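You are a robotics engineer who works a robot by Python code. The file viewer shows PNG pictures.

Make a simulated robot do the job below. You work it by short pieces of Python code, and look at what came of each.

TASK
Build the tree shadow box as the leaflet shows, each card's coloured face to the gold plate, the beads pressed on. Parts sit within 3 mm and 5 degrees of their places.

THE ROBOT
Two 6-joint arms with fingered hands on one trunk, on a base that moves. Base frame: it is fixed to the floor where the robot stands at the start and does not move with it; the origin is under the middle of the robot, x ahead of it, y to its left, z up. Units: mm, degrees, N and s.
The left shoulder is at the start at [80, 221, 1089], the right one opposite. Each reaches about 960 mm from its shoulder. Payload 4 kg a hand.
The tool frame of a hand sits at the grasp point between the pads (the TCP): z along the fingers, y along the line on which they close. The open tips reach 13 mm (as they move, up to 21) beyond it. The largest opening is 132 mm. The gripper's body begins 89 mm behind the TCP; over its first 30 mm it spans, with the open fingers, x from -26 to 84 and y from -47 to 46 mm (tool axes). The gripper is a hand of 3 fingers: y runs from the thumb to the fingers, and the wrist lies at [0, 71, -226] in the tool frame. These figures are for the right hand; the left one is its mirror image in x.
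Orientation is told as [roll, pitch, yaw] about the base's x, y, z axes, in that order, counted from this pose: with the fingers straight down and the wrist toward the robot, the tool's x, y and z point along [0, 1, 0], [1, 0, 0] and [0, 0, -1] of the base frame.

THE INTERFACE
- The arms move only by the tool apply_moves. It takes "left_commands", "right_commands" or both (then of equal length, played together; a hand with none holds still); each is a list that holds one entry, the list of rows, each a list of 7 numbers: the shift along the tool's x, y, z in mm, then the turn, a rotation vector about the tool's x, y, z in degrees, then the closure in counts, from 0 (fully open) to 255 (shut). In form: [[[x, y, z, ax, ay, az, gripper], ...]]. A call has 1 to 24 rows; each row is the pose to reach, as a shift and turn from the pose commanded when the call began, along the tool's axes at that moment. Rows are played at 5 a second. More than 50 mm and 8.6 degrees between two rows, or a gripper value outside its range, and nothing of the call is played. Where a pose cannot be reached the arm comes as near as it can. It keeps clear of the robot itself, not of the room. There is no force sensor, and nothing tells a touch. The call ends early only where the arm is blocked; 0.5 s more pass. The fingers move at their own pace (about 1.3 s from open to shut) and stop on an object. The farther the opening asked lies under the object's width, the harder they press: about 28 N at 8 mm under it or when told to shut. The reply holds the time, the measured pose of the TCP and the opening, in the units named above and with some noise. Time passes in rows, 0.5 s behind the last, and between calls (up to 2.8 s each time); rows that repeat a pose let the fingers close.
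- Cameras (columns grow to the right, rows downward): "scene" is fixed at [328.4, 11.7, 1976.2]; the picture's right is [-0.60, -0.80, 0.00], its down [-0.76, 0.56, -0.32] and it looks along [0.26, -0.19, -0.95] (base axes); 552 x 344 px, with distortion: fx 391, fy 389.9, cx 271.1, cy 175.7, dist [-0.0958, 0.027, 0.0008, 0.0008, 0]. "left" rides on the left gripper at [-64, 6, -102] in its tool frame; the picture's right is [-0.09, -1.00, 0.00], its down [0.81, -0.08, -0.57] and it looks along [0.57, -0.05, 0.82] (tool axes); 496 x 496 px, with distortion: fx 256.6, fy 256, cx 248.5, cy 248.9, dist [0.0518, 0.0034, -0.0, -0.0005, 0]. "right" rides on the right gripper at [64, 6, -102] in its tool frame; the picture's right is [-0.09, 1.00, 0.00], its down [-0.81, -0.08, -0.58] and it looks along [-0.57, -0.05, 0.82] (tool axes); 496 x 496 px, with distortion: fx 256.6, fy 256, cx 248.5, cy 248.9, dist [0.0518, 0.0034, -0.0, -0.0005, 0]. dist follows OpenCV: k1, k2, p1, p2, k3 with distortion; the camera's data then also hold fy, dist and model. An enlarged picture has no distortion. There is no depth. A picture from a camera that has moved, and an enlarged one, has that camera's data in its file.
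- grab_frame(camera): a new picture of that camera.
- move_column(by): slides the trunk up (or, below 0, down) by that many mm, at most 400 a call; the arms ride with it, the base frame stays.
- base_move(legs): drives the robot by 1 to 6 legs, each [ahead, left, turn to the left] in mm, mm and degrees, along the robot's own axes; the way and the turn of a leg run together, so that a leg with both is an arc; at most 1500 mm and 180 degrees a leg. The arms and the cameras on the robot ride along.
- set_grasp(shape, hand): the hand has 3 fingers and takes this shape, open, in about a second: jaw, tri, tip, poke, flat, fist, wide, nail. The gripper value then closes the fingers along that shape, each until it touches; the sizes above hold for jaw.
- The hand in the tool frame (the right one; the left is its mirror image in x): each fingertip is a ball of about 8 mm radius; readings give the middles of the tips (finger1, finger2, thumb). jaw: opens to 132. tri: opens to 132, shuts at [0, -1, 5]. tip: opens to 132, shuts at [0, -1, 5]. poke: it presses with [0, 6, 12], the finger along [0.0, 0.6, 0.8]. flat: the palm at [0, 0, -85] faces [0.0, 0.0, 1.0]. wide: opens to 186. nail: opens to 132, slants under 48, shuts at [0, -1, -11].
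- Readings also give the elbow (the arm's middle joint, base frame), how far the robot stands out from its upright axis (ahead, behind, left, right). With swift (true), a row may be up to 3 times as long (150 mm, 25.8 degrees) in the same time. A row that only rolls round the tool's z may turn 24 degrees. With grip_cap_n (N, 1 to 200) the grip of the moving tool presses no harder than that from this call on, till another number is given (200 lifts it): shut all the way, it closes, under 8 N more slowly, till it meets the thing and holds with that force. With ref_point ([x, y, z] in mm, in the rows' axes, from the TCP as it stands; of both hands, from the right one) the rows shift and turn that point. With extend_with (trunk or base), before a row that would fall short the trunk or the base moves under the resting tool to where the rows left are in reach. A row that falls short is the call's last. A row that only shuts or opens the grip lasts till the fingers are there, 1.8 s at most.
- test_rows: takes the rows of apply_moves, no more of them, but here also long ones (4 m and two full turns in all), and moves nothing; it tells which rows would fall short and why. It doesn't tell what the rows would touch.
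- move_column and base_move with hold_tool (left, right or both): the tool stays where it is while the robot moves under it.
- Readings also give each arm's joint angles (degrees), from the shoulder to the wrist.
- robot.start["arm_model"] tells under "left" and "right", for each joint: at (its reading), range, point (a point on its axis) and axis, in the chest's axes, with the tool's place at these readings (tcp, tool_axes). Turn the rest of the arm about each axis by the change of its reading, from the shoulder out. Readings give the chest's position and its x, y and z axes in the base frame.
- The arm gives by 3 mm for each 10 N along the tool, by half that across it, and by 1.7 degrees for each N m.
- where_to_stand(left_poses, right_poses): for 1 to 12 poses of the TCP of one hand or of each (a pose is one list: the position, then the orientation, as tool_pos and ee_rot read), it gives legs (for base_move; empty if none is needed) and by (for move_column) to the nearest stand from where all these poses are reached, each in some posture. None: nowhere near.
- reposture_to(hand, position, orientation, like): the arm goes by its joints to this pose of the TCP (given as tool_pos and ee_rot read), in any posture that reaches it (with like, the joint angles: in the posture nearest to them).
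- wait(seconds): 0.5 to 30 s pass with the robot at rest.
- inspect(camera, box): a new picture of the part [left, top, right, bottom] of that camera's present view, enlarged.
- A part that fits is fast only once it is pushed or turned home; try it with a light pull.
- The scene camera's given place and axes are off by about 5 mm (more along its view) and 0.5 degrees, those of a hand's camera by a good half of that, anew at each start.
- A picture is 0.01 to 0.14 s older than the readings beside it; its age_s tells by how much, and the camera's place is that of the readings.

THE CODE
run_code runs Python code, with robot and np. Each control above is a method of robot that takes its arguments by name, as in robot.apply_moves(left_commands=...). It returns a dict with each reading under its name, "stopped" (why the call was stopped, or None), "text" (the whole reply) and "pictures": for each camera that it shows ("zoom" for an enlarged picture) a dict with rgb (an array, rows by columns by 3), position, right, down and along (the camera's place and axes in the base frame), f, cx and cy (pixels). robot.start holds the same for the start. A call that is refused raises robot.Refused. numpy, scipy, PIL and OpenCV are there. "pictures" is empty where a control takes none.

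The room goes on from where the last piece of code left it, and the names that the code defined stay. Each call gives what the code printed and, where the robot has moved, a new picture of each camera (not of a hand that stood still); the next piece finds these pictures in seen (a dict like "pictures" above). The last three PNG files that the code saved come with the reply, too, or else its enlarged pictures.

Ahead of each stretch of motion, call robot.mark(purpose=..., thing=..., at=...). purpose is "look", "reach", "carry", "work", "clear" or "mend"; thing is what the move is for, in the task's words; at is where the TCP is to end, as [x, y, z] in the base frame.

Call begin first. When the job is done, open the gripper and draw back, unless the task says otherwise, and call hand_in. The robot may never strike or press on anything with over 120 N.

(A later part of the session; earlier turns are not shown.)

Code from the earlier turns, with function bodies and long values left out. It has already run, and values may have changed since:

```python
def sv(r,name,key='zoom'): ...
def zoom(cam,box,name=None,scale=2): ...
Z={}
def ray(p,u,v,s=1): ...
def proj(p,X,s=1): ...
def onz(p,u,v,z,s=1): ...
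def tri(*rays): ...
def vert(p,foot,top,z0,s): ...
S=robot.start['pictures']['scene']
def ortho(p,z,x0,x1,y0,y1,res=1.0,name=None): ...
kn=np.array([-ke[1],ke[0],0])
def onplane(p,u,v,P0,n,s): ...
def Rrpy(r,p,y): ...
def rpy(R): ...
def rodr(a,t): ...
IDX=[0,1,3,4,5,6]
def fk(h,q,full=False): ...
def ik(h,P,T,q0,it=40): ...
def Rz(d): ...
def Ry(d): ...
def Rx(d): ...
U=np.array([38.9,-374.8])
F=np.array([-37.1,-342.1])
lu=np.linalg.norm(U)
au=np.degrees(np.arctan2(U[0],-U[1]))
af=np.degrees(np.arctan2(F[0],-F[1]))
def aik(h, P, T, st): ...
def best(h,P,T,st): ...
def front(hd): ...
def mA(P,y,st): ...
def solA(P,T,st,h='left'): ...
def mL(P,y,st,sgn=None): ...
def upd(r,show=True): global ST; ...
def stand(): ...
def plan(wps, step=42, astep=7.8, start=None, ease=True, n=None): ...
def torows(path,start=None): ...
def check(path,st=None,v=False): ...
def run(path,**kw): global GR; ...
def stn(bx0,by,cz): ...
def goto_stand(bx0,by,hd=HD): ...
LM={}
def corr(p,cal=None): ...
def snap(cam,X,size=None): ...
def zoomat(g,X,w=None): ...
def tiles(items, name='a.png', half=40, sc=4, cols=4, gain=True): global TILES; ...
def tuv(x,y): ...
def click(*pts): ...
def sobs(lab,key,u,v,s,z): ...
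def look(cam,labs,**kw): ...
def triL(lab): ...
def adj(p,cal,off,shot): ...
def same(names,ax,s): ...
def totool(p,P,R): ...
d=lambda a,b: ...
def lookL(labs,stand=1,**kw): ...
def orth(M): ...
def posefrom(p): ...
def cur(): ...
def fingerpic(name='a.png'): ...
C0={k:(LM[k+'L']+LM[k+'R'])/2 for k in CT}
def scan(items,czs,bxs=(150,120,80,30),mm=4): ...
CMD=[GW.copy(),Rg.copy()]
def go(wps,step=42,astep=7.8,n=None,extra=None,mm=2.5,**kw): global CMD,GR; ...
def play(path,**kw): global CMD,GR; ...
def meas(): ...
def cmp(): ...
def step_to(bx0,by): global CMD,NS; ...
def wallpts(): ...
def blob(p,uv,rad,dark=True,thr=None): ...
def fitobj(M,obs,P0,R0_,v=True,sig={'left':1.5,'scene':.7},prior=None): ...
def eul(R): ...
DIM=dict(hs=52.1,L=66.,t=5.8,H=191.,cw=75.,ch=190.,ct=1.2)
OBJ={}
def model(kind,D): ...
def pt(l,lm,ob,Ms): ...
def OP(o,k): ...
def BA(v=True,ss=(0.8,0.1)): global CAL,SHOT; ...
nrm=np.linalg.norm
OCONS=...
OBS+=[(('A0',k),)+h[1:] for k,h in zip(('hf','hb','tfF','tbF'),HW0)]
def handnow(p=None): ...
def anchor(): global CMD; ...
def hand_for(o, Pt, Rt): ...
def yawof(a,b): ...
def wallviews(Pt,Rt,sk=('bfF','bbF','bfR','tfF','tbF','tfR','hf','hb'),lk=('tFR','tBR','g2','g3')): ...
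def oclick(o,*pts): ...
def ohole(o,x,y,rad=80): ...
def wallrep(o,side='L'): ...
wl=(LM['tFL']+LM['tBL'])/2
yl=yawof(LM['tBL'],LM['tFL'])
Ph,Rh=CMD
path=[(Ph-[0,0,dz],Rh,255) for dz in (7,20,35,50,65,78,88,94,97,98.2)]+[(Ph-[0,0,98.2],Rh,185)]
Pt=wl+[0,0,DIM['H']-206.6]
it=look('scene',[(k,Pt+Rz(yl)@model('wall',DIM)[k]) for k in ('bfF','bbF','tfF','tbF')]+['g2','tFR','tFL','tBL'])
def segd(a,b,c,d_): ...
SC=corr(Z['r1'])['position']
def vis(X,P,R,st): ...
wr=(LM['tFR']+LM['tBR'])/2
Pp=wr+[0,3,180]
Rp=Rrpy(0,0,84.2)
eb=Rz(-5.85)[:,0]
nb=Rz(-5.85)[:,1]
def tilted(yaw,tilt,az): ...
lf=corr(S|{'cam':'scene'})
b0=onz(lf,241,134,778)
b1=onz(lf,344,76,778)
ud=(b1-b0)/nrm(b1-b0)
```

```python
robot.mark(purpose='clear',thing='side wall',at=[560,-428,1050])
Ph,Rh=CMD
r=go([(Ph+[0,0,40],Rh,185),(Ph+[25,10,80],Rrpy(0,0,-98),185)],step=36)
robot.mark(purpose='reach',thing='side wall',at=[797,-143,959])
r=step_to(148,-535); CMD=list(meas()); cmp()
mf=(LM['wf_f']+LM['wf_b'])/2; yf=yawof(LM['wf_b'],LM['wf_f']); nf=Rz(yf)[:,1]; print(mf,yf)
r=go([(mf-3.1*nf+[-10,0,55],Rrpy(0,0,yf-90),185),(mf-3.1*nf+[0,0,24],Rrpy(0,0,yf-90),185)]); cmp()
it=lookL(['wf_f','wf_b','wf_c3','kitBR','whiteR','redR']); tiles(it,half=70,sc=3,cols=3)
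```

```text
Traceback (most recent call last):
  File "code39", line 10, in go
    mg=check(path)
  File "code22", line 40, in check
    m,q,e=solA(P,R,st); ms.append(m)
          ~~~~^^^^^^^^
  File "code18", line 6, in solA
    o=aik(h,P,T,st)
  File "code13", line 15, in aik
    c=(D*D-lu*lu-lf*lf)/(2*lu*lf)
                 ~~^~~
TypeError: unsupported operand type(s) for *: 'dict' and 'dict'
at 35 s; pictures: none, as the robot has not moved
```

```python
lf=np.linalg.norm(F); print(lu,lf,au,af,F,U)
Ph,Rh=CMD
robot.mark(purpose='clear',thing='side wall',at=[560,-428,1050])
r=go([(Ph+[0,0,40],Rh,185),(Ph+[25,10,80],Rrpy(0,0,-98),185)],step=36)
robot.mark(purpose='reach',thing='side wall',at=[797,-143,959])
r=step_to(148,-535); CMD=list(meas()); cmp()
mf=(LM['wf_f']+LM['wf_b'])/2; yf=yawof(LM['wf_b'],LM['wf_f']); nf=Rz(yf)[:,1]; print(mf,yf)
r=go([(mf-3.1*nf+[-10,0,55],Rrpy(0,0,yf-90),185),(mf-3.1*nf+[0,0,24],Rrpy(0,0,yf-90),185)]); cmp()
it=lookL(['wf_f','wf_b','wf_c3','kitBR','whiteR','redR']); tiles(it,half=70,sc=3,cols=3)
```

```text
376.8132826745894 344.1058267452035 5.925438064970021 -6.189413726825945 [ -37.1 -342.1] [  38.9 -374.8]
t 36.4 stop None P [577.9, -423.0, 1057.2] R [0.1, 0.1, -98.1] op 37.2 q [21.4, 12.2, 0.0, 97.2, -35.7, -89.8, -121.0] base [34.8, -835.0, -4.8] chest [38.4, -838.2, 1564.1]
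t 39.5 stop None P [646.0, -136.3, 1056.8] R [0.1, 0.1, -98.1] op 37.2 q [21.4, 12.3, 0.0, 97.1, -35.7, -89.7, -120.9] base [102.5, -553.4, -4.6] chest [107.5, -550.8, 1565.6]
cmd [ 646.4 -136.2 1056. ] [0.16, 0.09, -98.08] cam [ 646.8 -136.1 1055.3] [0.22, 0.08, -98.05] read [646.0, -136.3, 1056.8] [0.1, 0.1, -98.1]
[ 798. -140.  974.] -9.75467836894977
t 41.2 stop None P [798.9, -142.7, 998.3] R [-0.2, 0.0, -99.8] op 37.2 q [16.6, 37.4, 0.0, 48.4, -38.5, -72.8, -104.4] base [102.5, -553.4, -4.6] chest [107.6, -551.3, 1564.3]
cmd [ 797.4 -143.   998. ] [0.0, 0.0, -99.75] cam [ 797.9 -142.2  997.1] [-0.13, -0.17, -99.75] read [798.9, -142.7, 998.3] [-0.2, 0.0, -99.8]
at 41 s; pictures: scene, right, left, a.png
```

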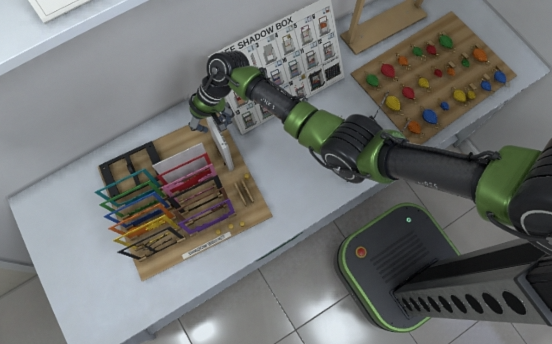

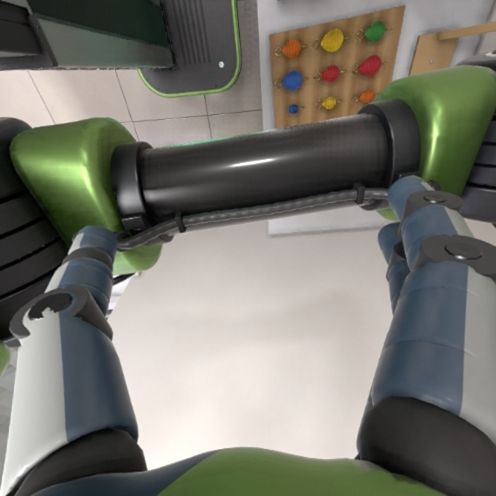

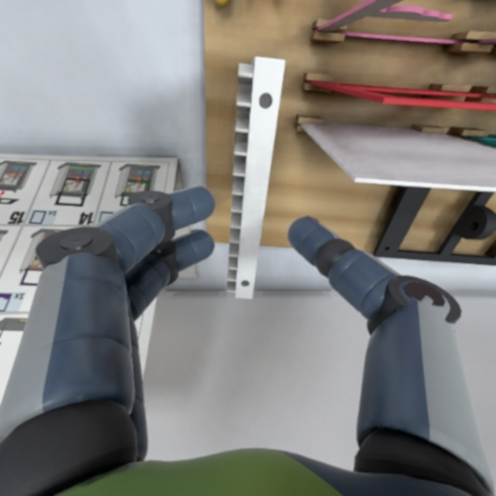

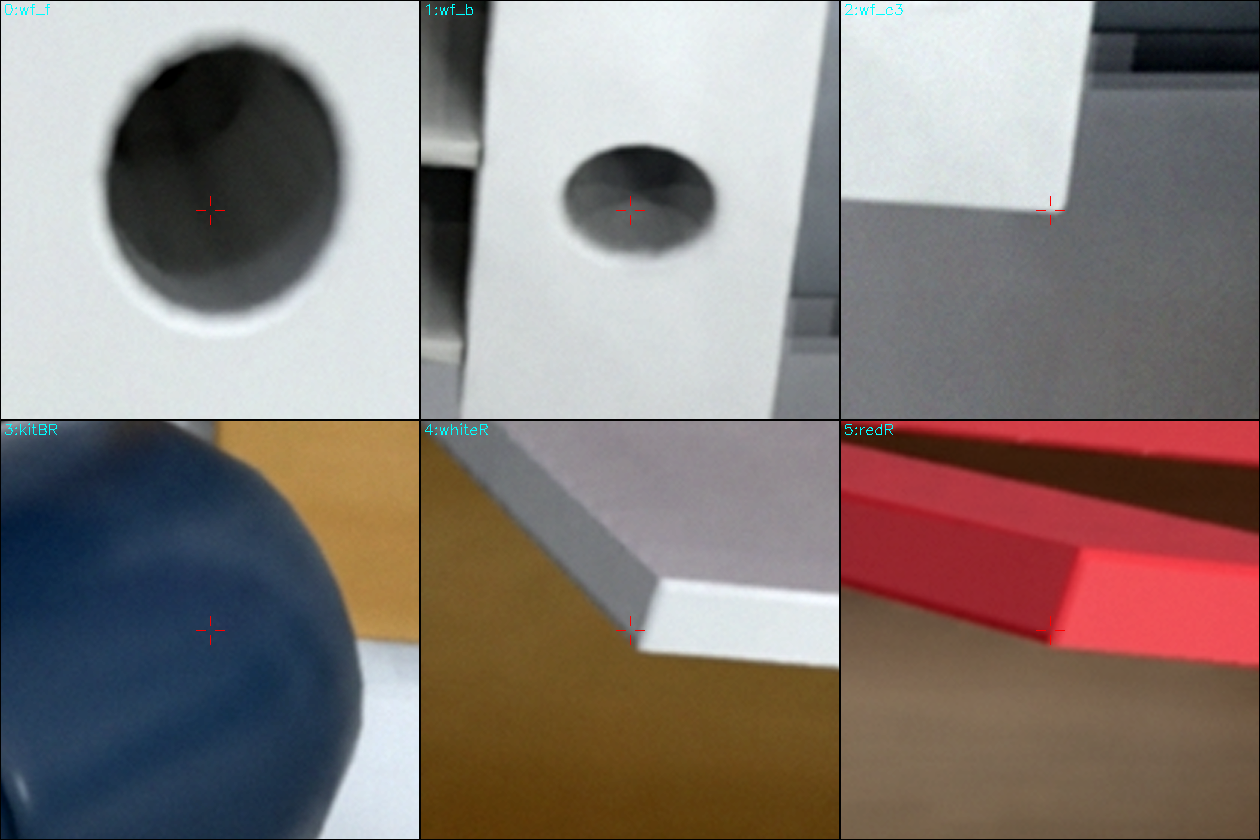

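```python
click((224,178),(640,200),(1066,212),(649,613),(1064,596))
BA(v=False); anchor(); print(CMD[0])
mf=(LM['wf_f']+LM['wf_b'])/2; yf=yawof(LM['wf_b'],LM['wf_f']); nf=Rz(yf)[:,1]
Rg=Rrpy(0,-1.7,yf-90); GW=mf-Rg@np.array([0,-2.6,-14.5]); print(GW)
r=go([(GW,Rg,195)],step=18,extra=[(GW,Rg,255)]); cmp()
st=list(stand()); st[3]+=20
sh=Rz(st[2])@np.array([77.3,221,0])+[st[0],st[1],st[3]]
def turnpath(P0):
    ks=[(P0,yf-90,0),(P0+[-3,-2,22],yf-90,0),((770,-165,1012),-75,9),((745,-190,1015),-45,19),((735,-205,1018),-15,25),((730,-215,1022),12,27),((715,-245,1050),36,26),((680,-300,1120),58,22),((635,-370,1200),75,16),((585,-480,1208),84,8),(Pp+[0,0,10],84.2,0)]
    w=[]
    for P_,y_,t_ in ks:
        az=yawof(np.array(P_),sh); w.append((np.array(P_,float),Rz(az)@Ry(-t_)@Rz(-az)@Rrpy(0,-1.7,y_),255))
    return plan(w[1:],step=36,astep=7.5,start=w[0][:2])
Pp=(LM['tFR']+LM['tBR'])/2+[0,3,180]
path=turnpath(GW+[0,0,20])
gx=np.linspace(-66,66,7); WP=np.array([(x,y,z) for x in gx for y in(-9,9) for z in np.linspace(-15,176,12)])
def clear(P,R):
    X=P+WP@R.T
    low=X[:,2].min()-803
    cd=np.maximum((C0['white']@kn-75)-X@kn,X[:,2]-974).min()
    hx=(X-b0)@np.array([-ud[1],ud[0],0]); lfl=np.maximum((-hx+0.472*(X[:,2]-778))*.9,(X-b0)@-ud).min()
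    lw=np.maximum.reduce([abs((X-wl)@eb)-66,abs((X-wl)@nb)-12,X[:,2]-1005]).min()
    return [round(v) for v in(low,cd,lfl,lw)]
for P_,R_,g_ in path: m_,q,el=solA(P_,R_,st); print(P_.round(),rpy(R_).round(),round(m_),q[IDX].round(),clear(P_,R_))
```

```text
[ 798.3 -142.5  996.9]
[ 797.3 -142.8  959.8]
t 44.7 stop None P [796.3, -143.0, 960.2] R [0.1, -1.5, -99.8] op 16.7 q [17.2, 40.0, 0.0, 37.6, -38.9, -66.1, -99.7] base [102.5, -553.4, -4.6] chest [108.0, -551.3, 1564.3]
cmd [ 797.3 -142.8  959.8] [0.0, -1.7, -99.74] cam [ 797.2 -140.7  959.8] [0.16, -1.58, -99.7] read [796.3, -143.0, 960.2] [0.1, -1.5, -99.8]
[ 795. -144.  998.] [   0.   -2. -100.] 25 [  17.   39.   42.  -38.  -69. -102.] [18, 44, 63, 278]
[ 789. -149. 1007.] [  2.  -1. -94.] 32 [ 17.  35.  49. -38. -74. -98.] [25, 43, 65, 276]
[ 782. -155. 1010.] [  5.  -1. -87.] 36 [ 16.  33.  54. -39. -79. -91.] [26, 42, 62, 264]
[ 774. -161. 1011.] [  7.  -1. -80.] 32 [ 15.  31.  58. -39. -83. -85.] [25, 38, 59, 250]
[ 768. -167. 1012.] [ 10.  -2. -73.] 28 [ 15.  29.  61. -39. -87. -78.] [25, 35, 55, 236]
[ 761. -173. 1013.] [ 12.  -4. -66.] 25 [ 15.  27.  65. -38. -90. -72.] [24, 34, 51, 223]
[ 755. -180. 1014.] [ 14.  -6. -59.] 21 [ 14.  25.  68. -36. -94. -65.] [24, 33, 47, 210]
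[ 749. -185. 1014.] [ 15.  -9. -53.] 18 [ 14.  23.  70. -34. -97. -59.] [25, 31, 46, 198]
[ 745. -190. 1015.] [ 17. -11. -46.] 16 [ 14.  22.  72. -32. -99. -52.] [26, 28, 45, 188]
[ 742. -195. 1016.] [ 16. -14. -39.] 13 [  14.   21.   74.  -29. -102.  -45.] [29, 28, 44, 179]
[ 739. -198. 1016.] [ 16. -17. -32.] 11 [  14.   21.   75.  -25. -104.  -39.] [32, 28, 43, 172]
[ 737. -202. 1017.] [ 14. -20. -25.] 9 [  15.   20.   76.  -22. -106.  -32.] [36, 28, 42, 167]
[ 735. -205. 1018.] [ 13. -23. -18.] 8 [  15.   19.   78.  -18. -107.  -25.] [40, 29, 41, 162]
[ 734. -208. 1019.] [ 10. -25. -10.] 7 [  16.   19.   78.  -13. -108.  -19.] [45, 31, 38, 159]
[ 733. -210. 1020.] [  7. -27.  -2.] 6 [  16.   19.   79.   -9. -109.  -12.] [50, 32, 33, 157]
[ 731. -212. 1021.] [  3. -28.   6.] 5 [  17.   18.   80.   -4. -110.   -6.] [55, 35, 29, 154]
[ 729. -217. 1023.] [ -1. -29.  15.] 5 [  18.   18.   81.    1. -110.    1.] [60, 40, 26, 151]
[ 726. -224. 1029.] [ -5. -28.  23.] 3 [  18.   17.   83.    6. -112.    8.] [62, 51, 28, 145]
[ 721. -234. 1039.] [ -9. -27.  31.] 2 [  18.   16.   86.   11. -113.   16.] [67, 66, 32, 138]
[ 715. -245. 1051.] [-12. -25.  39.] 1 [  18.   15.   90.   17. -114.   24.] [75, 84, 39, 130]
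[ 706. -261. 1069.] [-15. -22.  46.] -1 [  18.   14.   94.   22. -116.   34.] [89, 108, 53, 119]
[ 694. -279. 1093.] [-17. -18.  53.] -3 [  17.   12.  100.   28. -118.   45.] [109, 138, 73, 107]
[ 681. -299. 1119.] [-18. -15.  60.] -4 [  16.   11.  106.   34. -119.   57.] [132, 169, 94, 106]
[ 668. -318. 1146.] [-18. -12.  65.] -6 [  14.   11.  111.   38. -121.   67.] [157, 199, 117, 98]
[ 655. -337. 1174.] [-17.  -9.  69.] -7 [  13.   11.  115.   42. -122.   78.] [184, 227, 140, 83]
[ 641. -360. 1196.] [-16.  -6.  74.] -7 [  11.   11.  120.   46. -122.   89.] [206, 262, 164, 64]
[ 624. -391. 1203.] [-14.  -3.  78.] -5 [   7.   10.  122.   47. -120.   99.] [213, 304, 183, 33]
[ 610. -423. 1206.] [-12.  -2.  80.] -3 [   2.    9.  124.   46. -118.  106.] [217, 343, 199, 15]
[ 596. -456. 1208.] [-10.  -1.  82.] -1 [  -3.    9.  125.   45. -116.  113.] [220, 380, 215, 18]
[ 581. -488. 1208.] [-7.  0. 84.] 1 [  -8.    9.  126.   44. -114.  120.] [222, 414, 230, 35]
[ 567. -521. 1206.] [-5. -0. 84.] 2 [ -13.    9.  125.   42. -113.  124.] [222, 447, 245, 67]
[ 552. -553. 1202.] [-3. -1. 84.] 3 [ -19.   10.  123.   39. -112.  129.] [220, 480, 258, 99]
[ 540. -579. 1197.] [-1. -1. 84.] 5 [ -23.   10.  122.   38. -110.  132.] [217, 506, 269, 124]
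[ 535. -590. 1195.] [ 0. -2. 84.] 5 [ -25.   11.  121.   37. -110.  133.] [215, 517, 274, 135]
at 45 s; pictures: scene, left
```

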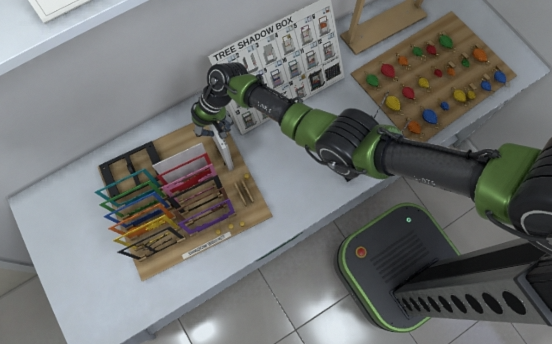

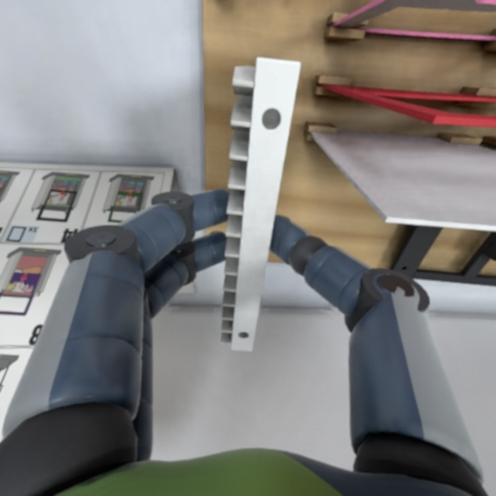

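```python
def turnpath(P0):
    ks=[(P0,yf-90,0),(P0+[-3,-2,22],yf-90,0),((770,-165,1012),-75,7),((745,-190,1013),-45,17),((735,-205,1014),-15,25),((728,-215,1016),12,28),((726,-238,1026),38,26),((728,-285,1070),64,21),((722,-345,1150),82,18),((675,-420,1207),89,15),((595,-520,1208),87,8),(Pp+[0,0,10],84.2,0)]
    w=[]
    for P_,y_,t_ in ks:
        az=yawof(np.array(P_),sh); w.append((np.array(P_,float),Rz(az)@Ry(-t_)@Rz(-az)@Rrpy(0,-1.7,y_),255))
    return plan(w[1:],step=36,astep=7.5,start=w[0][:2])
path=turnpath(GW+[0,0,20])
for P_,R_,g_ in path[8:]: m_,q,el=solA(P_,R_,st); print(P_.round(),rpy(R_).round(),round(m_),q[IDX].round(),clear(P_,R_))
print(len(path))
```

```text
[ 745. -191. 1013.] [ 15. -10. -46.] 15 [  14.   23.   70.  -32. -100.  -52.] [24, 30, 47, 187]
[ 742. -195. 1013.] [ 15. -14. -39.] 12 [  14.   22.   72.  -29. -103.  -46.] [26, 30, 45, 179]
[ 739. -198. 1013.] [ 15. -17. -32.] 11 [  14.   21.   74.  -25. -104.  -39.] [29, 30, 43, 172]
[ 737. -202. 1014.] [ 14. -20. -26.] 9 [  15.   20.   75.  -22. -106.  -32.] [32, 29, 41, 167]
[ 735. -205. 1014.] [ 13. -23. -18.] 9 [  15.   19.   77.  -18. -106.  -26.] [36, 29, 39, 162]
[ 733. -207. 1014.] [ 10. -25. -11.] 7 [  16.   19.   78.  -13. -108.  -19.] [40, 31, 37, 159]
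[ 731. -210. 1015.] [  7. -27.  -3.] 7 [  16.   18.   79.   -9. -108.  -13.] [45, 32, 32, 157]
[ 729. -212. 1015.] [  4. -29.   5.] 6 [  17.   17.   80.   -4. -109.   -6.] [51, 34, 28, 154]
[ 728. -216. 1016.] [ -0. -30.  14.] 6 [  18.   17.   81.    0. -109.    1.] [55, 38, 23, 151]
[ 727. -221. 1018.] [ -4. -29.  22.] 6 [  18.   17.   82.    5. -109.    7.] [52, 46, 21, 148]
[ 726. -227. 1021.] [ -8. -27.  30.] 6 [  19.   17.   82.   10. -109.   14.] [50, 57, 20, 144]
[ 726. -235. 1025.] [-12. -25.  38.] 6 [  19.   16.   83.   15. -109.   22.] [50, 70, 19, 141]
[ 726. -244. 1030.] [-14. -23.  46.] 6 [  19.   16.   84.   20. -109.   29.] [51, 86, 19, 137]
[ 727. -256. 1040.] [-16. -19.  53.] 6 [  18.   16.   85.   25. -109.   38.] [57, 105, 22, 131]
[ 728. -270. 1054.] [-17. -16.  60.] 6 [  18.   16.   87.   29. -109.   47.] [68, 128, 26, 134]
[ 728. -285. 1070.] [-18. -12.  66.] 7 [  17.   16.   90.   34. -108.   56.] [82, 154, 32, 125]
[ 727. -305. 1097.] [-18.  -9.  73.] 7 [  15.   16.   94.   37. -108.   67.] [107, 184, 44, 114]
[ 725. -325. 1126.] [-18.  -6.  78.] 7 [  13.   16.   99.   40. -108.   77.] [136, 214, 58, 102]
[ 721. -348. 1153.] [-18.  -4.  83.] 7 [  11.   17.  103.   42. -108.   87.] [162, 243, 73, 82]
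[ 710. -372. 1178.] [-17.  -2.  85.] 6 [   9.   17.  107.   43. -109.   94.] [187, 268, 93, 57]
[ 694. -395. 1198.] [-16.  -1.  87.] 6 [   6.   16.  112.   44. -109.  102.] [207, 294, 116, 46]
[ 673. -422. 1207.] [-15.   1.  89.] 6 [   3.   14.  116.   43. -109.  108.] [217, 325, 138, 32]
[ 652. -451. 1208.] [-12.   1.  88.] 6 [  -1.   13.  118.   43. -109.  112.] [218, 359, 159, 16]
[ 630. -478. 1208.] [-10.   1.  88.] 6 [  -5.   12.  120.   42. -109.  117.] [220, 392, 181, 24]
[ 607. -506. 1208.] [-8.  1. 87.] 6 [  -9.   11.  122.   42. -109.  121.] [221, 424, 203, 50]
[ 584. -533. 1207.] [-6.  1. 87.] 5 [ -14.   11.  123.   40. -110.  125.] [222, 456, 226, 77]
[ 562. -560. 1203.] [-3. -0. 85.] 5 [ -19.   11.  122.   39. -110.  129.] [220, 485, 249, 105]
[ 543. -581. 1197.] [-1. -1. 85.] 5 [ -23.   11.  121.   38. -110.  132.] [217, 508, 266, 126]
[ 535. -590. 1195.] [ 0. -2. 84.] 5 [ -25.   11.  121.   37. -110.  133.] [215, 517, 274, 135]
37
at 45 s; pictures: none, as the robot has not moved
```

```python
robot.mark(purpose='carry',thing='side wall',at=[535,-590,976])
r=upd(robot.move_column(by=20)); CMD[0]=CMD[0]+[0,0,20]
def turnpath(P0):
    ks=[(P0,yf-90,0),(P0+[-3,-2,22],yf-90,0),((770,-165,1012),-75,7),((745,-190,1013),-45,17),((733,-205,1014),-15,25),((723,-215,1016),12,28),((719,-238,1026),38,26),((722,-285,1070),64,21),((722,-345,1150),82,18),((675,-420,1209),89,15),((595,-520,1209),87,8),(Pp+[0,0,10],84.2,0)]
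    w=[]
    for P_,y_,t_ in ks:
        az=yawof(np.array(P_),sh); w.append((np.array(P_,float),Rz(az)@Ry(-t_)@Rz(-az)@Rrpy(0,-1.7,y_),255))
    return plan(w[1:],step=36,astep=7.5,start=tuple(CMD))
path=turnpath(CMD[0]); print(check(path),np.min([clear(P_,R_) for P_,R_,g_ in path[1:]],0))
t=robot.test_rows(left_commands=[torows(path[:24],tuple(CMD))])['text']; print(t)
t2=robot.test_rows(left_commands=[torows(path[1::2],tuple(CMD))])['text']; print(t2)
if t.startswith('every row') and t2.startswith('every row'):
    r=play(path[:24]); r=play(path[24:]); cmp()
```

```text
t 45.9 stop None P [796.5, -143.1, 981.6] R [0.1, -1.5, -99.8] op 16.7 q [17.2, 39.7, 0.0, 38.3, -38.8, -66.5, -100.0] base [102.5, -553.4, -4.6] chest [108.4, -549.9, 1582.8]
4.9 [24 29 25 18]
every row is in reach
left fingertips at the last pose, as now bent (base frame): [[739.0, -277.0, 1075.0], [719.0, -267.0, 1067.0], [718.0, -298.0, 1066.0]]
left hand would fall short: row 14 (row 14: joint 5 at its end (1 is at the shoulder); short by 68.0 mm and 341.0 degrees; another posture of the arm reaches the last pose; with extend_with the robot looks for a place from which the rows are in reach)
left fingertips at the last pose, as now bent (base frame): [[556.0, -567.0, 1193.0], [532.0, -565.0, 1192.0], [541.0, -595.0, 1193.0]]
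at 46 s; pictures: scene, right, left
```

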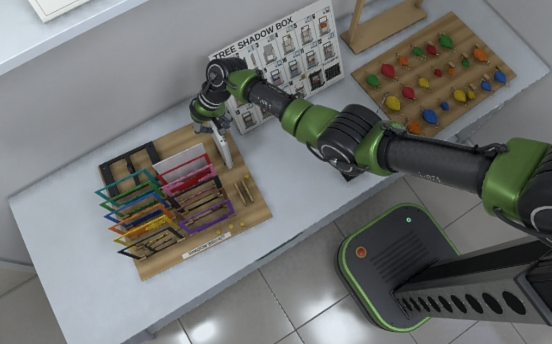

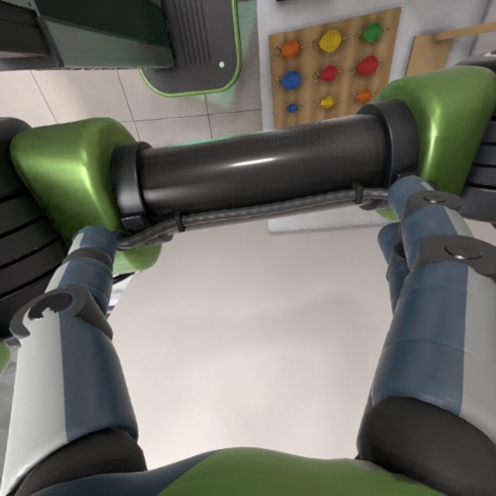

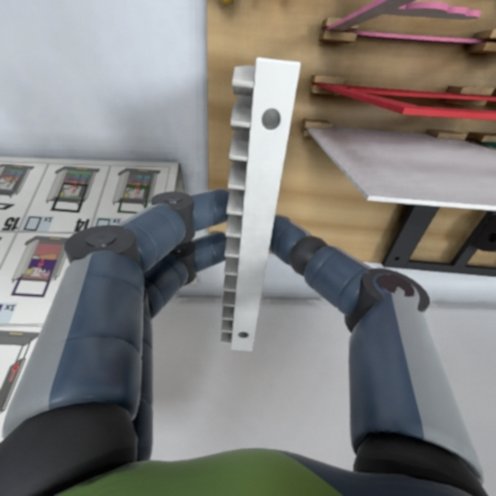

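```python
r=play(path[:24])
t=robot.test_rows(left_commands=[torows(path[24:],tuple(CMD))])['text']; print(t)
if t.startswith('every row'):
    r=play(path[24:]); cmp()
    P,R=cur(); Rw=R@np.diag([1,-1,-1])@Rx(1.7); Pw=P+R@np.array([0,-2.6,-14.5]); M=model('wall',DIM)
    it=lookL([(k,Pw+Rw@M[k]) for k in('hf','hb','tfF','tbF')]+['tFL','tBL','g1','g4'])+look('scene',[(k,Pw+Rw@M[k]) for k in('bfR','bbR','bfF','tfR','hf','hb')]+['tBL','tFL'])
    tiles(it,half=64,sc=3,cols=4); zoom('scene',[315,70,420,185],'b.png',2)
```

```text
t 52.0 stop None P [722.2, -287.6, 1072.1] R [-18.1, -12.3, 66.6] op 16.8 q [16.8, 15.4, 0.0, 92.1, 33.7, -109.3, 56.9] base [102.5, -553.4, -4.6] chest [107.6, -550.3, 1582.8]
every row is in reach
left fingertips at the last pose, as now bent (base frame): [[548.0, -576.0, 1190.0], [524.0, -575.0, 1190.0], [533.0, -604.0, 1190.0]]
t 55.1 stop None P [536.6, -591.6, 1192.4] R [-0.2, -2.2, 84.2] op 16.1 q [-24.9, 10.8, 0.0, 121.0, 36.6, -109.7, 133.2] base [102.5, -553.4, -4.6] chest [106.6, -551.4, 1583.6]
cmd [ 535.3 -589.9 1194.7] [0.0, -1.7, 84.2] cam [ 535.8 -591.6 1190.8] [-0.09, -2.12, 84.37] read [536.6, -591.6, 1192.4] [-0.2, -2.2, 84.2]
at 55 s; pictures: scene, left, a.png, b.png
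```

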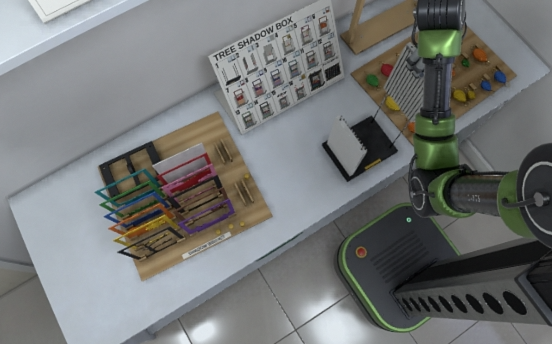

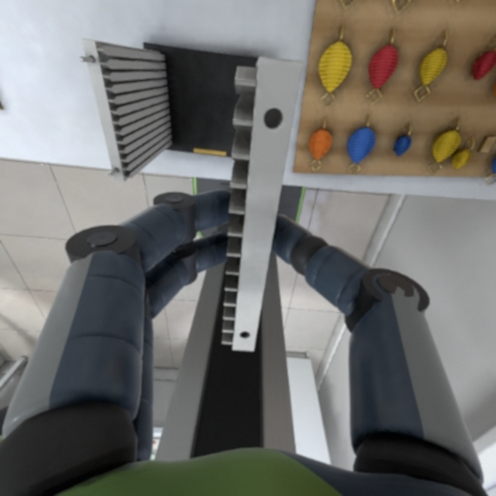

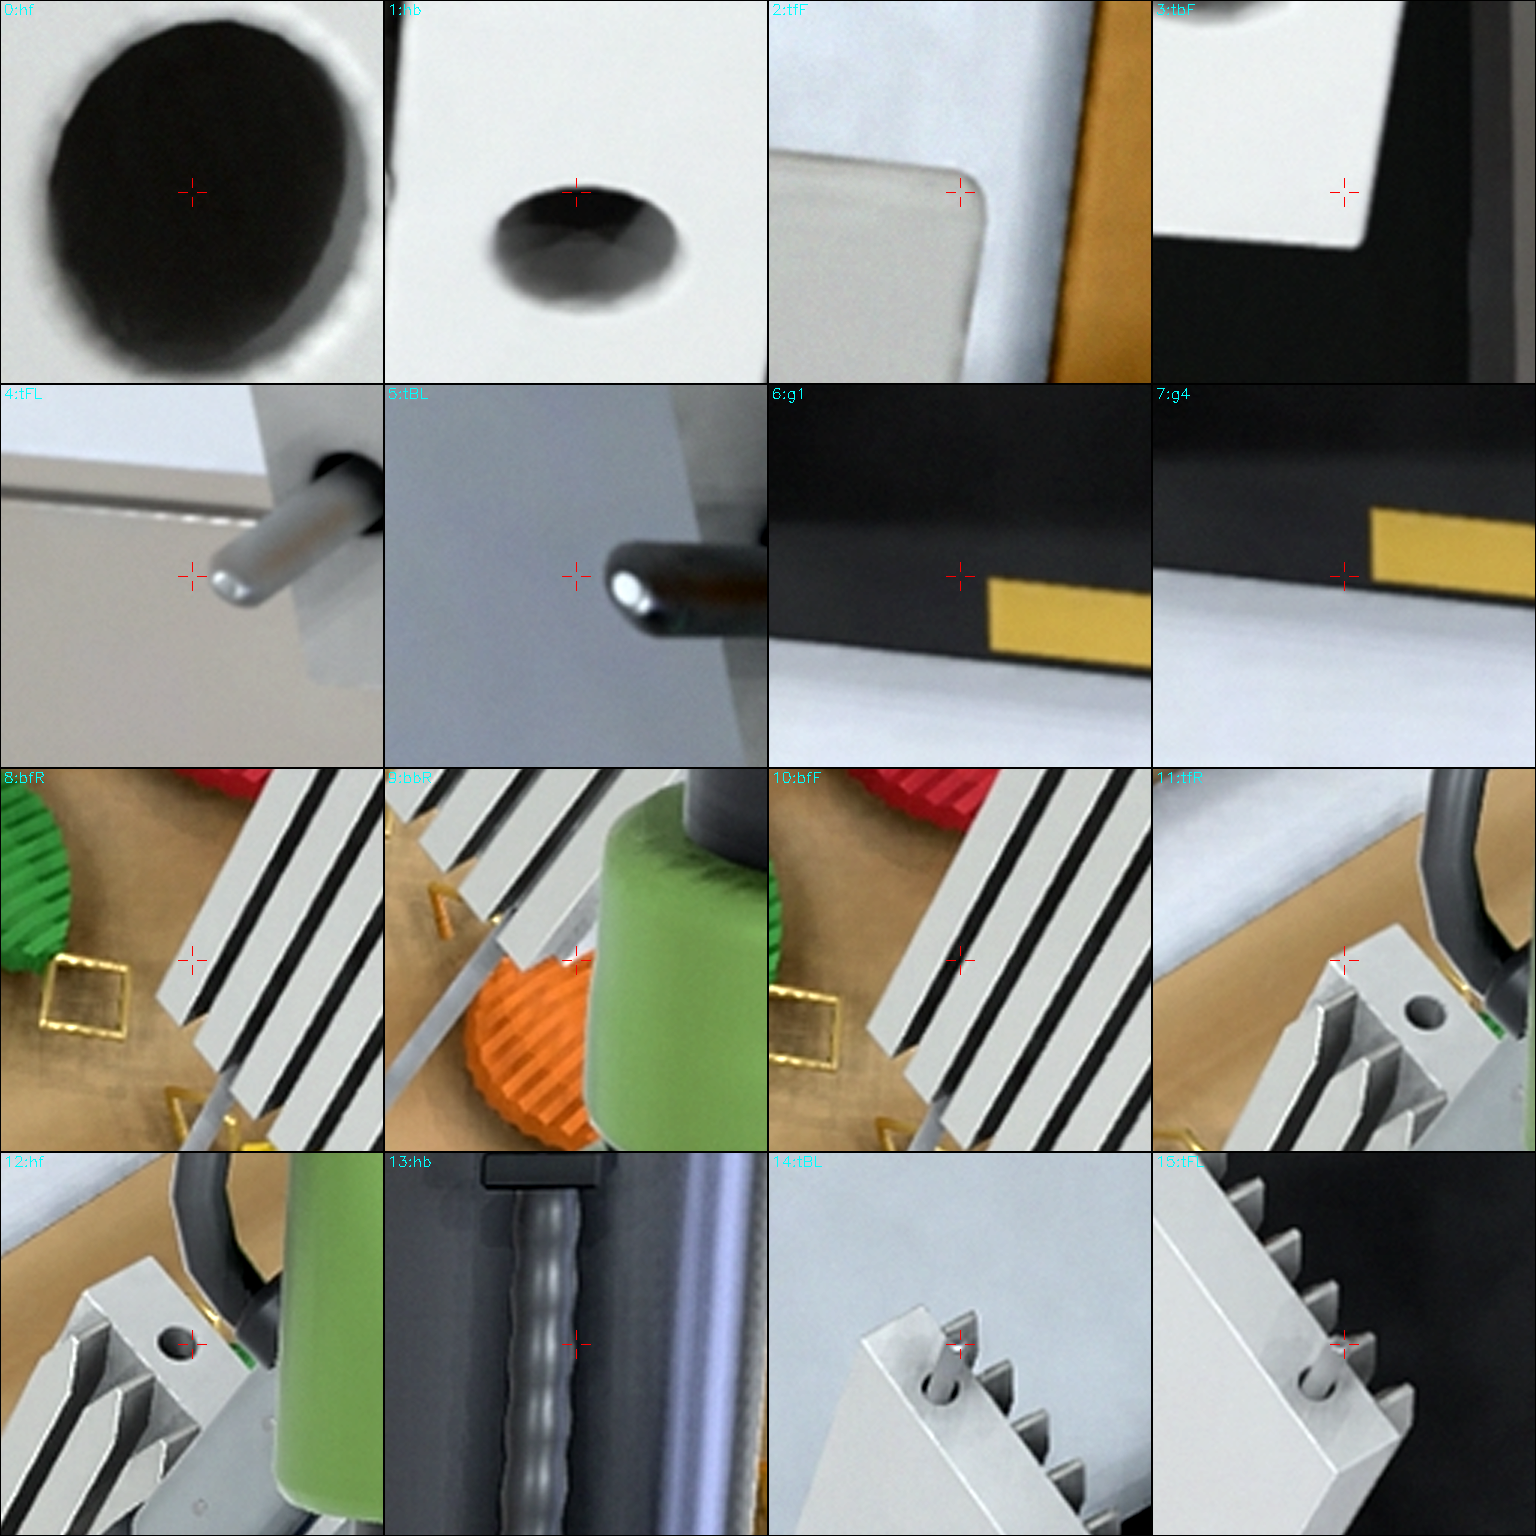

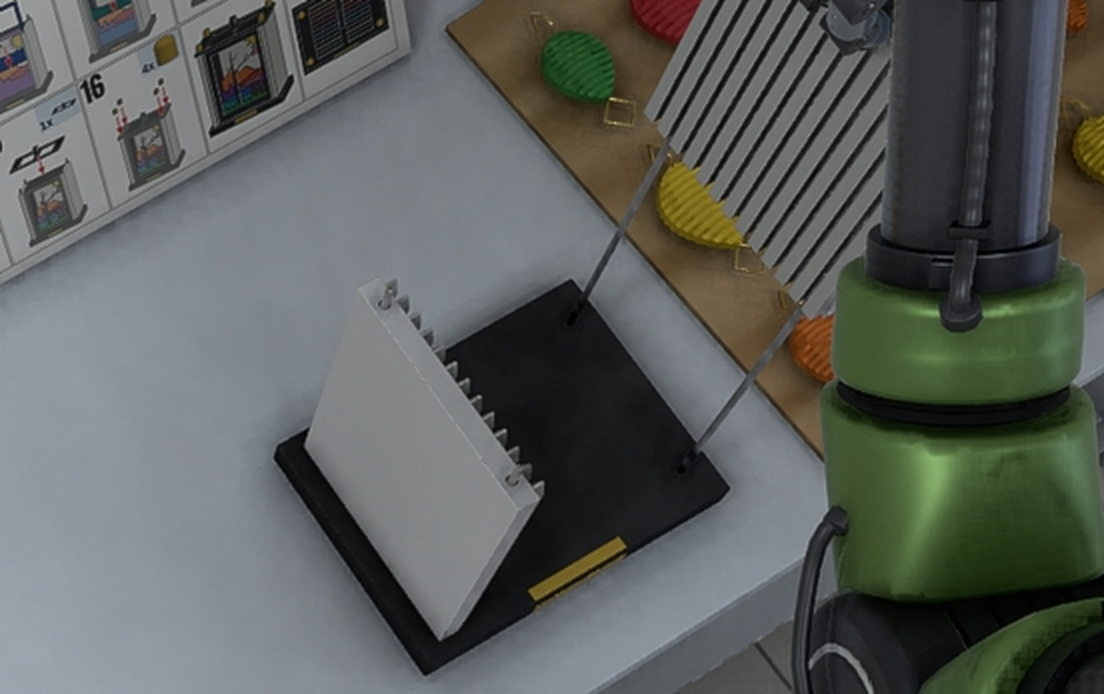

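```python
DIM.update(rw=3.3,rd=6.2,pit=10.0)
_model0=model
BC0=(LM['fFL']+LM['fFR']+LM['fBL']+LM['fBR'])/4
def model(kind,D):
    M=_model0(kind,D)
    if kind=='wall':
        for a,sx in (('f',-1),('b',1)):
            y=-D['t']-D['rd']
            M['rt'+a]=np.array([sx*6*D['pit'],y,0]); M['rb'+a+'0']=np.array([sx*(6*D['pit']+D['rw']),y,-D['H']]); M['rb'+a+'1']=np.array([sx*(6*D['pit']-D['rw']),y,-D['H']])
            M['rb'+a+'2']=np.array([sx*(5*D['pit']+D['rw']),y,-D['H']])
    return M
def pt(l,lm,ob,Ms):
    if isinstance(l,tuple):
        o=ob[l[0]]
        return o['P']+o['R']@((lm[l[1]]-BC0) if o['kind']=='box' else Ms[o['kind']][l[1]])
    return lm[l]
def OP(o,k): return pt((o,k),LM,OBJ,{kk:model(kk,DIM) for kk in('wall','card')})
def newbox(name,prev=None):
    OBJ[name]=dict(kind='box',P=(OBJ[prev]['P'] if prev else BC0).copy(),R=(OBJ[prev]['R'] if prev else np.eye(3)).copy())
    P_,R_=OBJ[name]['P'].copy(),OBJ[name]['R'].copy()
    OCONS.append(lambda lm,ob,D:[(ob[name]['P'][2]-BC0[2])/.02,ob[name]['R'][2,0]/1e-4,ob[name]['R'][2,1]/1e-4] if name in ob else [0])
newbox('X1')
OBJ['B1']=dict(kind='wall',P=Pw.copy(),R=Rw.copy())
print(ohole('B1',205,197))
oclick('B1',(586,246),(990,174),(1362,250),(1328,962),(178,1343))
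oclick('X1',(226,586),(626,592),(988,578),(1373,578),(958,1344),(1339,1345))
def oclickas(o,lab,x,y): _,p,uv=tuv(x,y); OBS.append(((o,lab),p,uv))
oclickas('B1','rbf0',156,998); oclickas('B1','rbf1',183,1030); oclickas('B1','rbf2',193,1046); oclickas('B1','rbb0',523,971); oclickas('B1','rbb1',497,939); oclickas('B1','rtf',1315,1003)
M=model('wall',DIM)
it=lookL([(k,Pw+Rw@M[k]) for k in('rtf','rtb','tfR','tbR')])+look('scene',['g1','g2','fFR','fBR'])+lookL(['lanFL'])
tiles(it,half=64,sc=3,cols=4)
```

```text
[-0.8  0.9]
at 55 s; pictures: a.png
```

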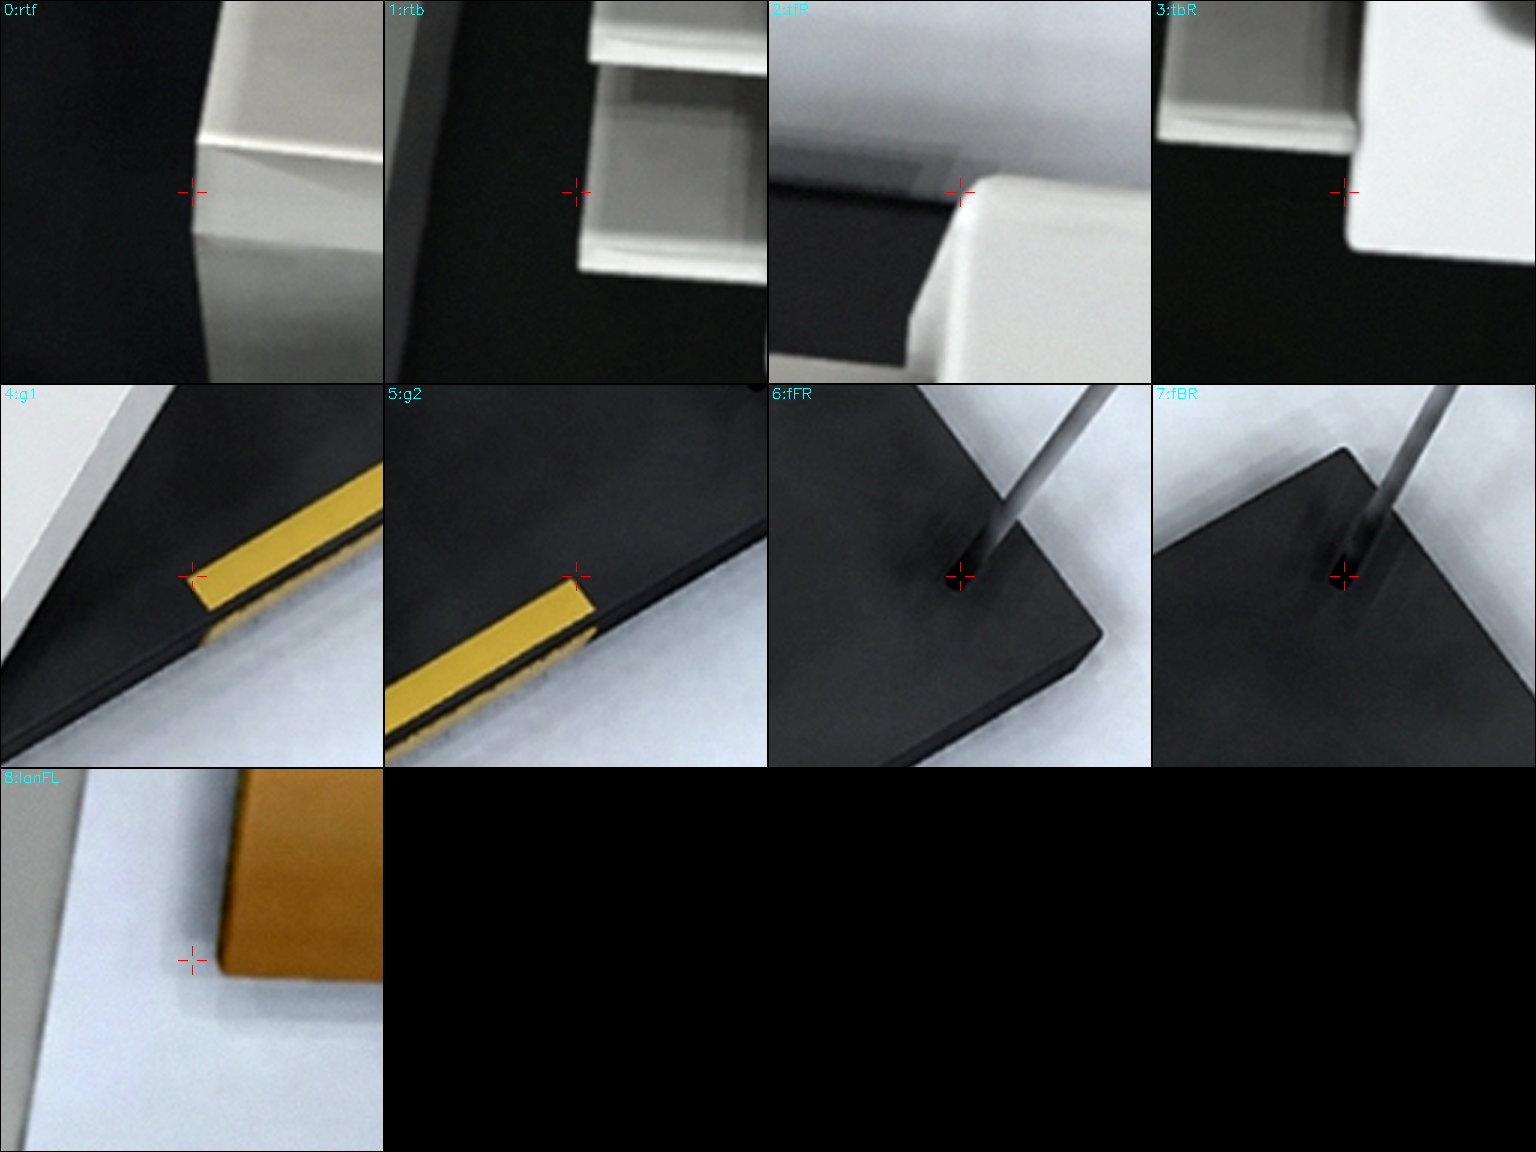

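```python
oclick('B1',(194,186),(579,258),(963,171),(1344,249))
oclick('X1',(186,579),(572,579),(957,577),(1341,577))
OCONS.append(lambda lm,ob,D:[(D['pit']-10)/.1,(D['rw']-3.3)/.5,(D['rd']-6.2)/.5])
BA()
def wallrep(o,bx,side='R'):
    f,b=(('Hf','Hb') if side=='L' else ('Hb','Hf'))
    print(OBJ[o]['P'],eul(OBJ[o]['R']),'front',(OP(o,f)-OP(bx,'tF'+side)).round(2).tolist(),'back',(OP(o,b)-OP(bx,'tB'+side)).round(2).tolist())
wallrep('B1','X1'); print((OBJ['X1']['P']-BC0).round(2).tolist(),eul(OBJ['X1']['R'])); Ph,Rh=handnow(); print(Ph,rpy(Rh),np.round(Rh.T@(OBJ['B1']['P']-Ph),2).tolist(),eul(np.diag([1,-1,-1])@Rh.T@OBJ['B1']['R']))
```

```text
cost 56.2 {'hs': 52.07, 'L': 65.93, 't': 5.86, 'H': 190.91, 'cw': 74.91, 'ch': 189.95, 'ct': 1.2, 'rw': 3.35, 'rd': 6.13, 'pit': 10.0}
scene [0.93, 4.19, 3.22, -0.24, 0.03, 0.3] sd [1.24, 1.52, 1.93, 0.07, 0.06, 0.08]
left [-1.16, 0.79, -2.05, 0.0, 0.1, 0.14] sd [0.55, 1.15, 1.61, 0.05, 0.08, 0.08]
shots {10: [-0.49, 1.71, -0.88, 0.04, 0.06, 0.04], 11: [-0.74, -0.77, 0.57, 0.1, -0.08, 0.05], 12: [-0.07, -0.49, 0.4, -0.03, 0.04, -0.06], 17: [0.56, -0.33, -0.11, -0.0, 0.01, -0.05], 21: [0.13, 0.35, -0.45, 0.08, 0.05, -0.02], 3: [-0.36, -0.01, -0.9, -0.05, 0.07, -0.02], 4: [-0.16, 0.19, 0.23, -0.05, -0.06, -0.01], 5: [0.79, 0.18, 0.09, 0.0, -0.01, -0.01], 6: [-0.26, -0.36, 0.4, -0.05, -0.0, 0.04], 9: [0.78, -0.12, 0.42, 0.03, 0.04, 0.04]}
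scene s [('brownR', [-0.4, -1.3]), (('B1', 'rtf'), [1.1, 1.8])]
[ 536.  -593.5 1208.1] [-0.65, -0.29, 174.43] front [0.54, 1.84, 11.27] back [0.53, 2.31, 10.75]
[0.15, 0.66, 0.0] [0.0, -0.0, -0.09]
[ 535.8 -591.1 1190.5] [-0.  -2.2 84.3] [-0.48, -1.7, -17.74] [1.54, -0.32, 0.08]
at 55 s; pictures: none, as the robot has not moved
```

```python
def rightT(bx,dz):
    a,b=OP(bx,'tFR'),OP(bx,'tBR'); return (a+b)/2+[0,0,DIM['H']+dz],Rz(yawof(a,b))
anchor(); Pt,Rt=rightT('X1',2.0); Ph,Rh=hand_for(OBJ['B1'],Pt,Rt)
r=go([(Ph,Rh,255)],n=2); cmp()
def rviews(Pt,Rt,bx):
    M=model('wall',DIM)
    return lookL([(k,Pt+Rt@M[k]) for k in('hf','hb','tfF')]+[(k,OP(bx,k)) for k in('tFL','tBL','g1')])+look('scene',[(k,Pt+Rt@M[k]) for k in('rbf0','rbf1','rbb0','rbb1','tfR','hf')])
it=rviews(Pt,Rt,'X1'); tiles(it,half=45,sc=4,cols=4)
```

```text
t 56.1 stop None P [534.7, -591.9, 1185.1] R [-0.2, -1.4, 84.3] op 15.6 q [-24.7, 9.6, 0.0, 120.9, 36.9, -108.2, 132.3] base [102.5, -553.4, -4.6] chest [106.8, -551.2, 1583.6]
cmd [ 534.6 -591.2 1181.4] [-0.32, -1.54, 84.1] cam [ 533.8 -589.8 1182.3] [-0.25, -1.36, 84.37] read [534.7, -591.9, 1185.1] [-0.2, -1.4, 84.3]
at 56 s; pictures: scene, left, a.png
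```

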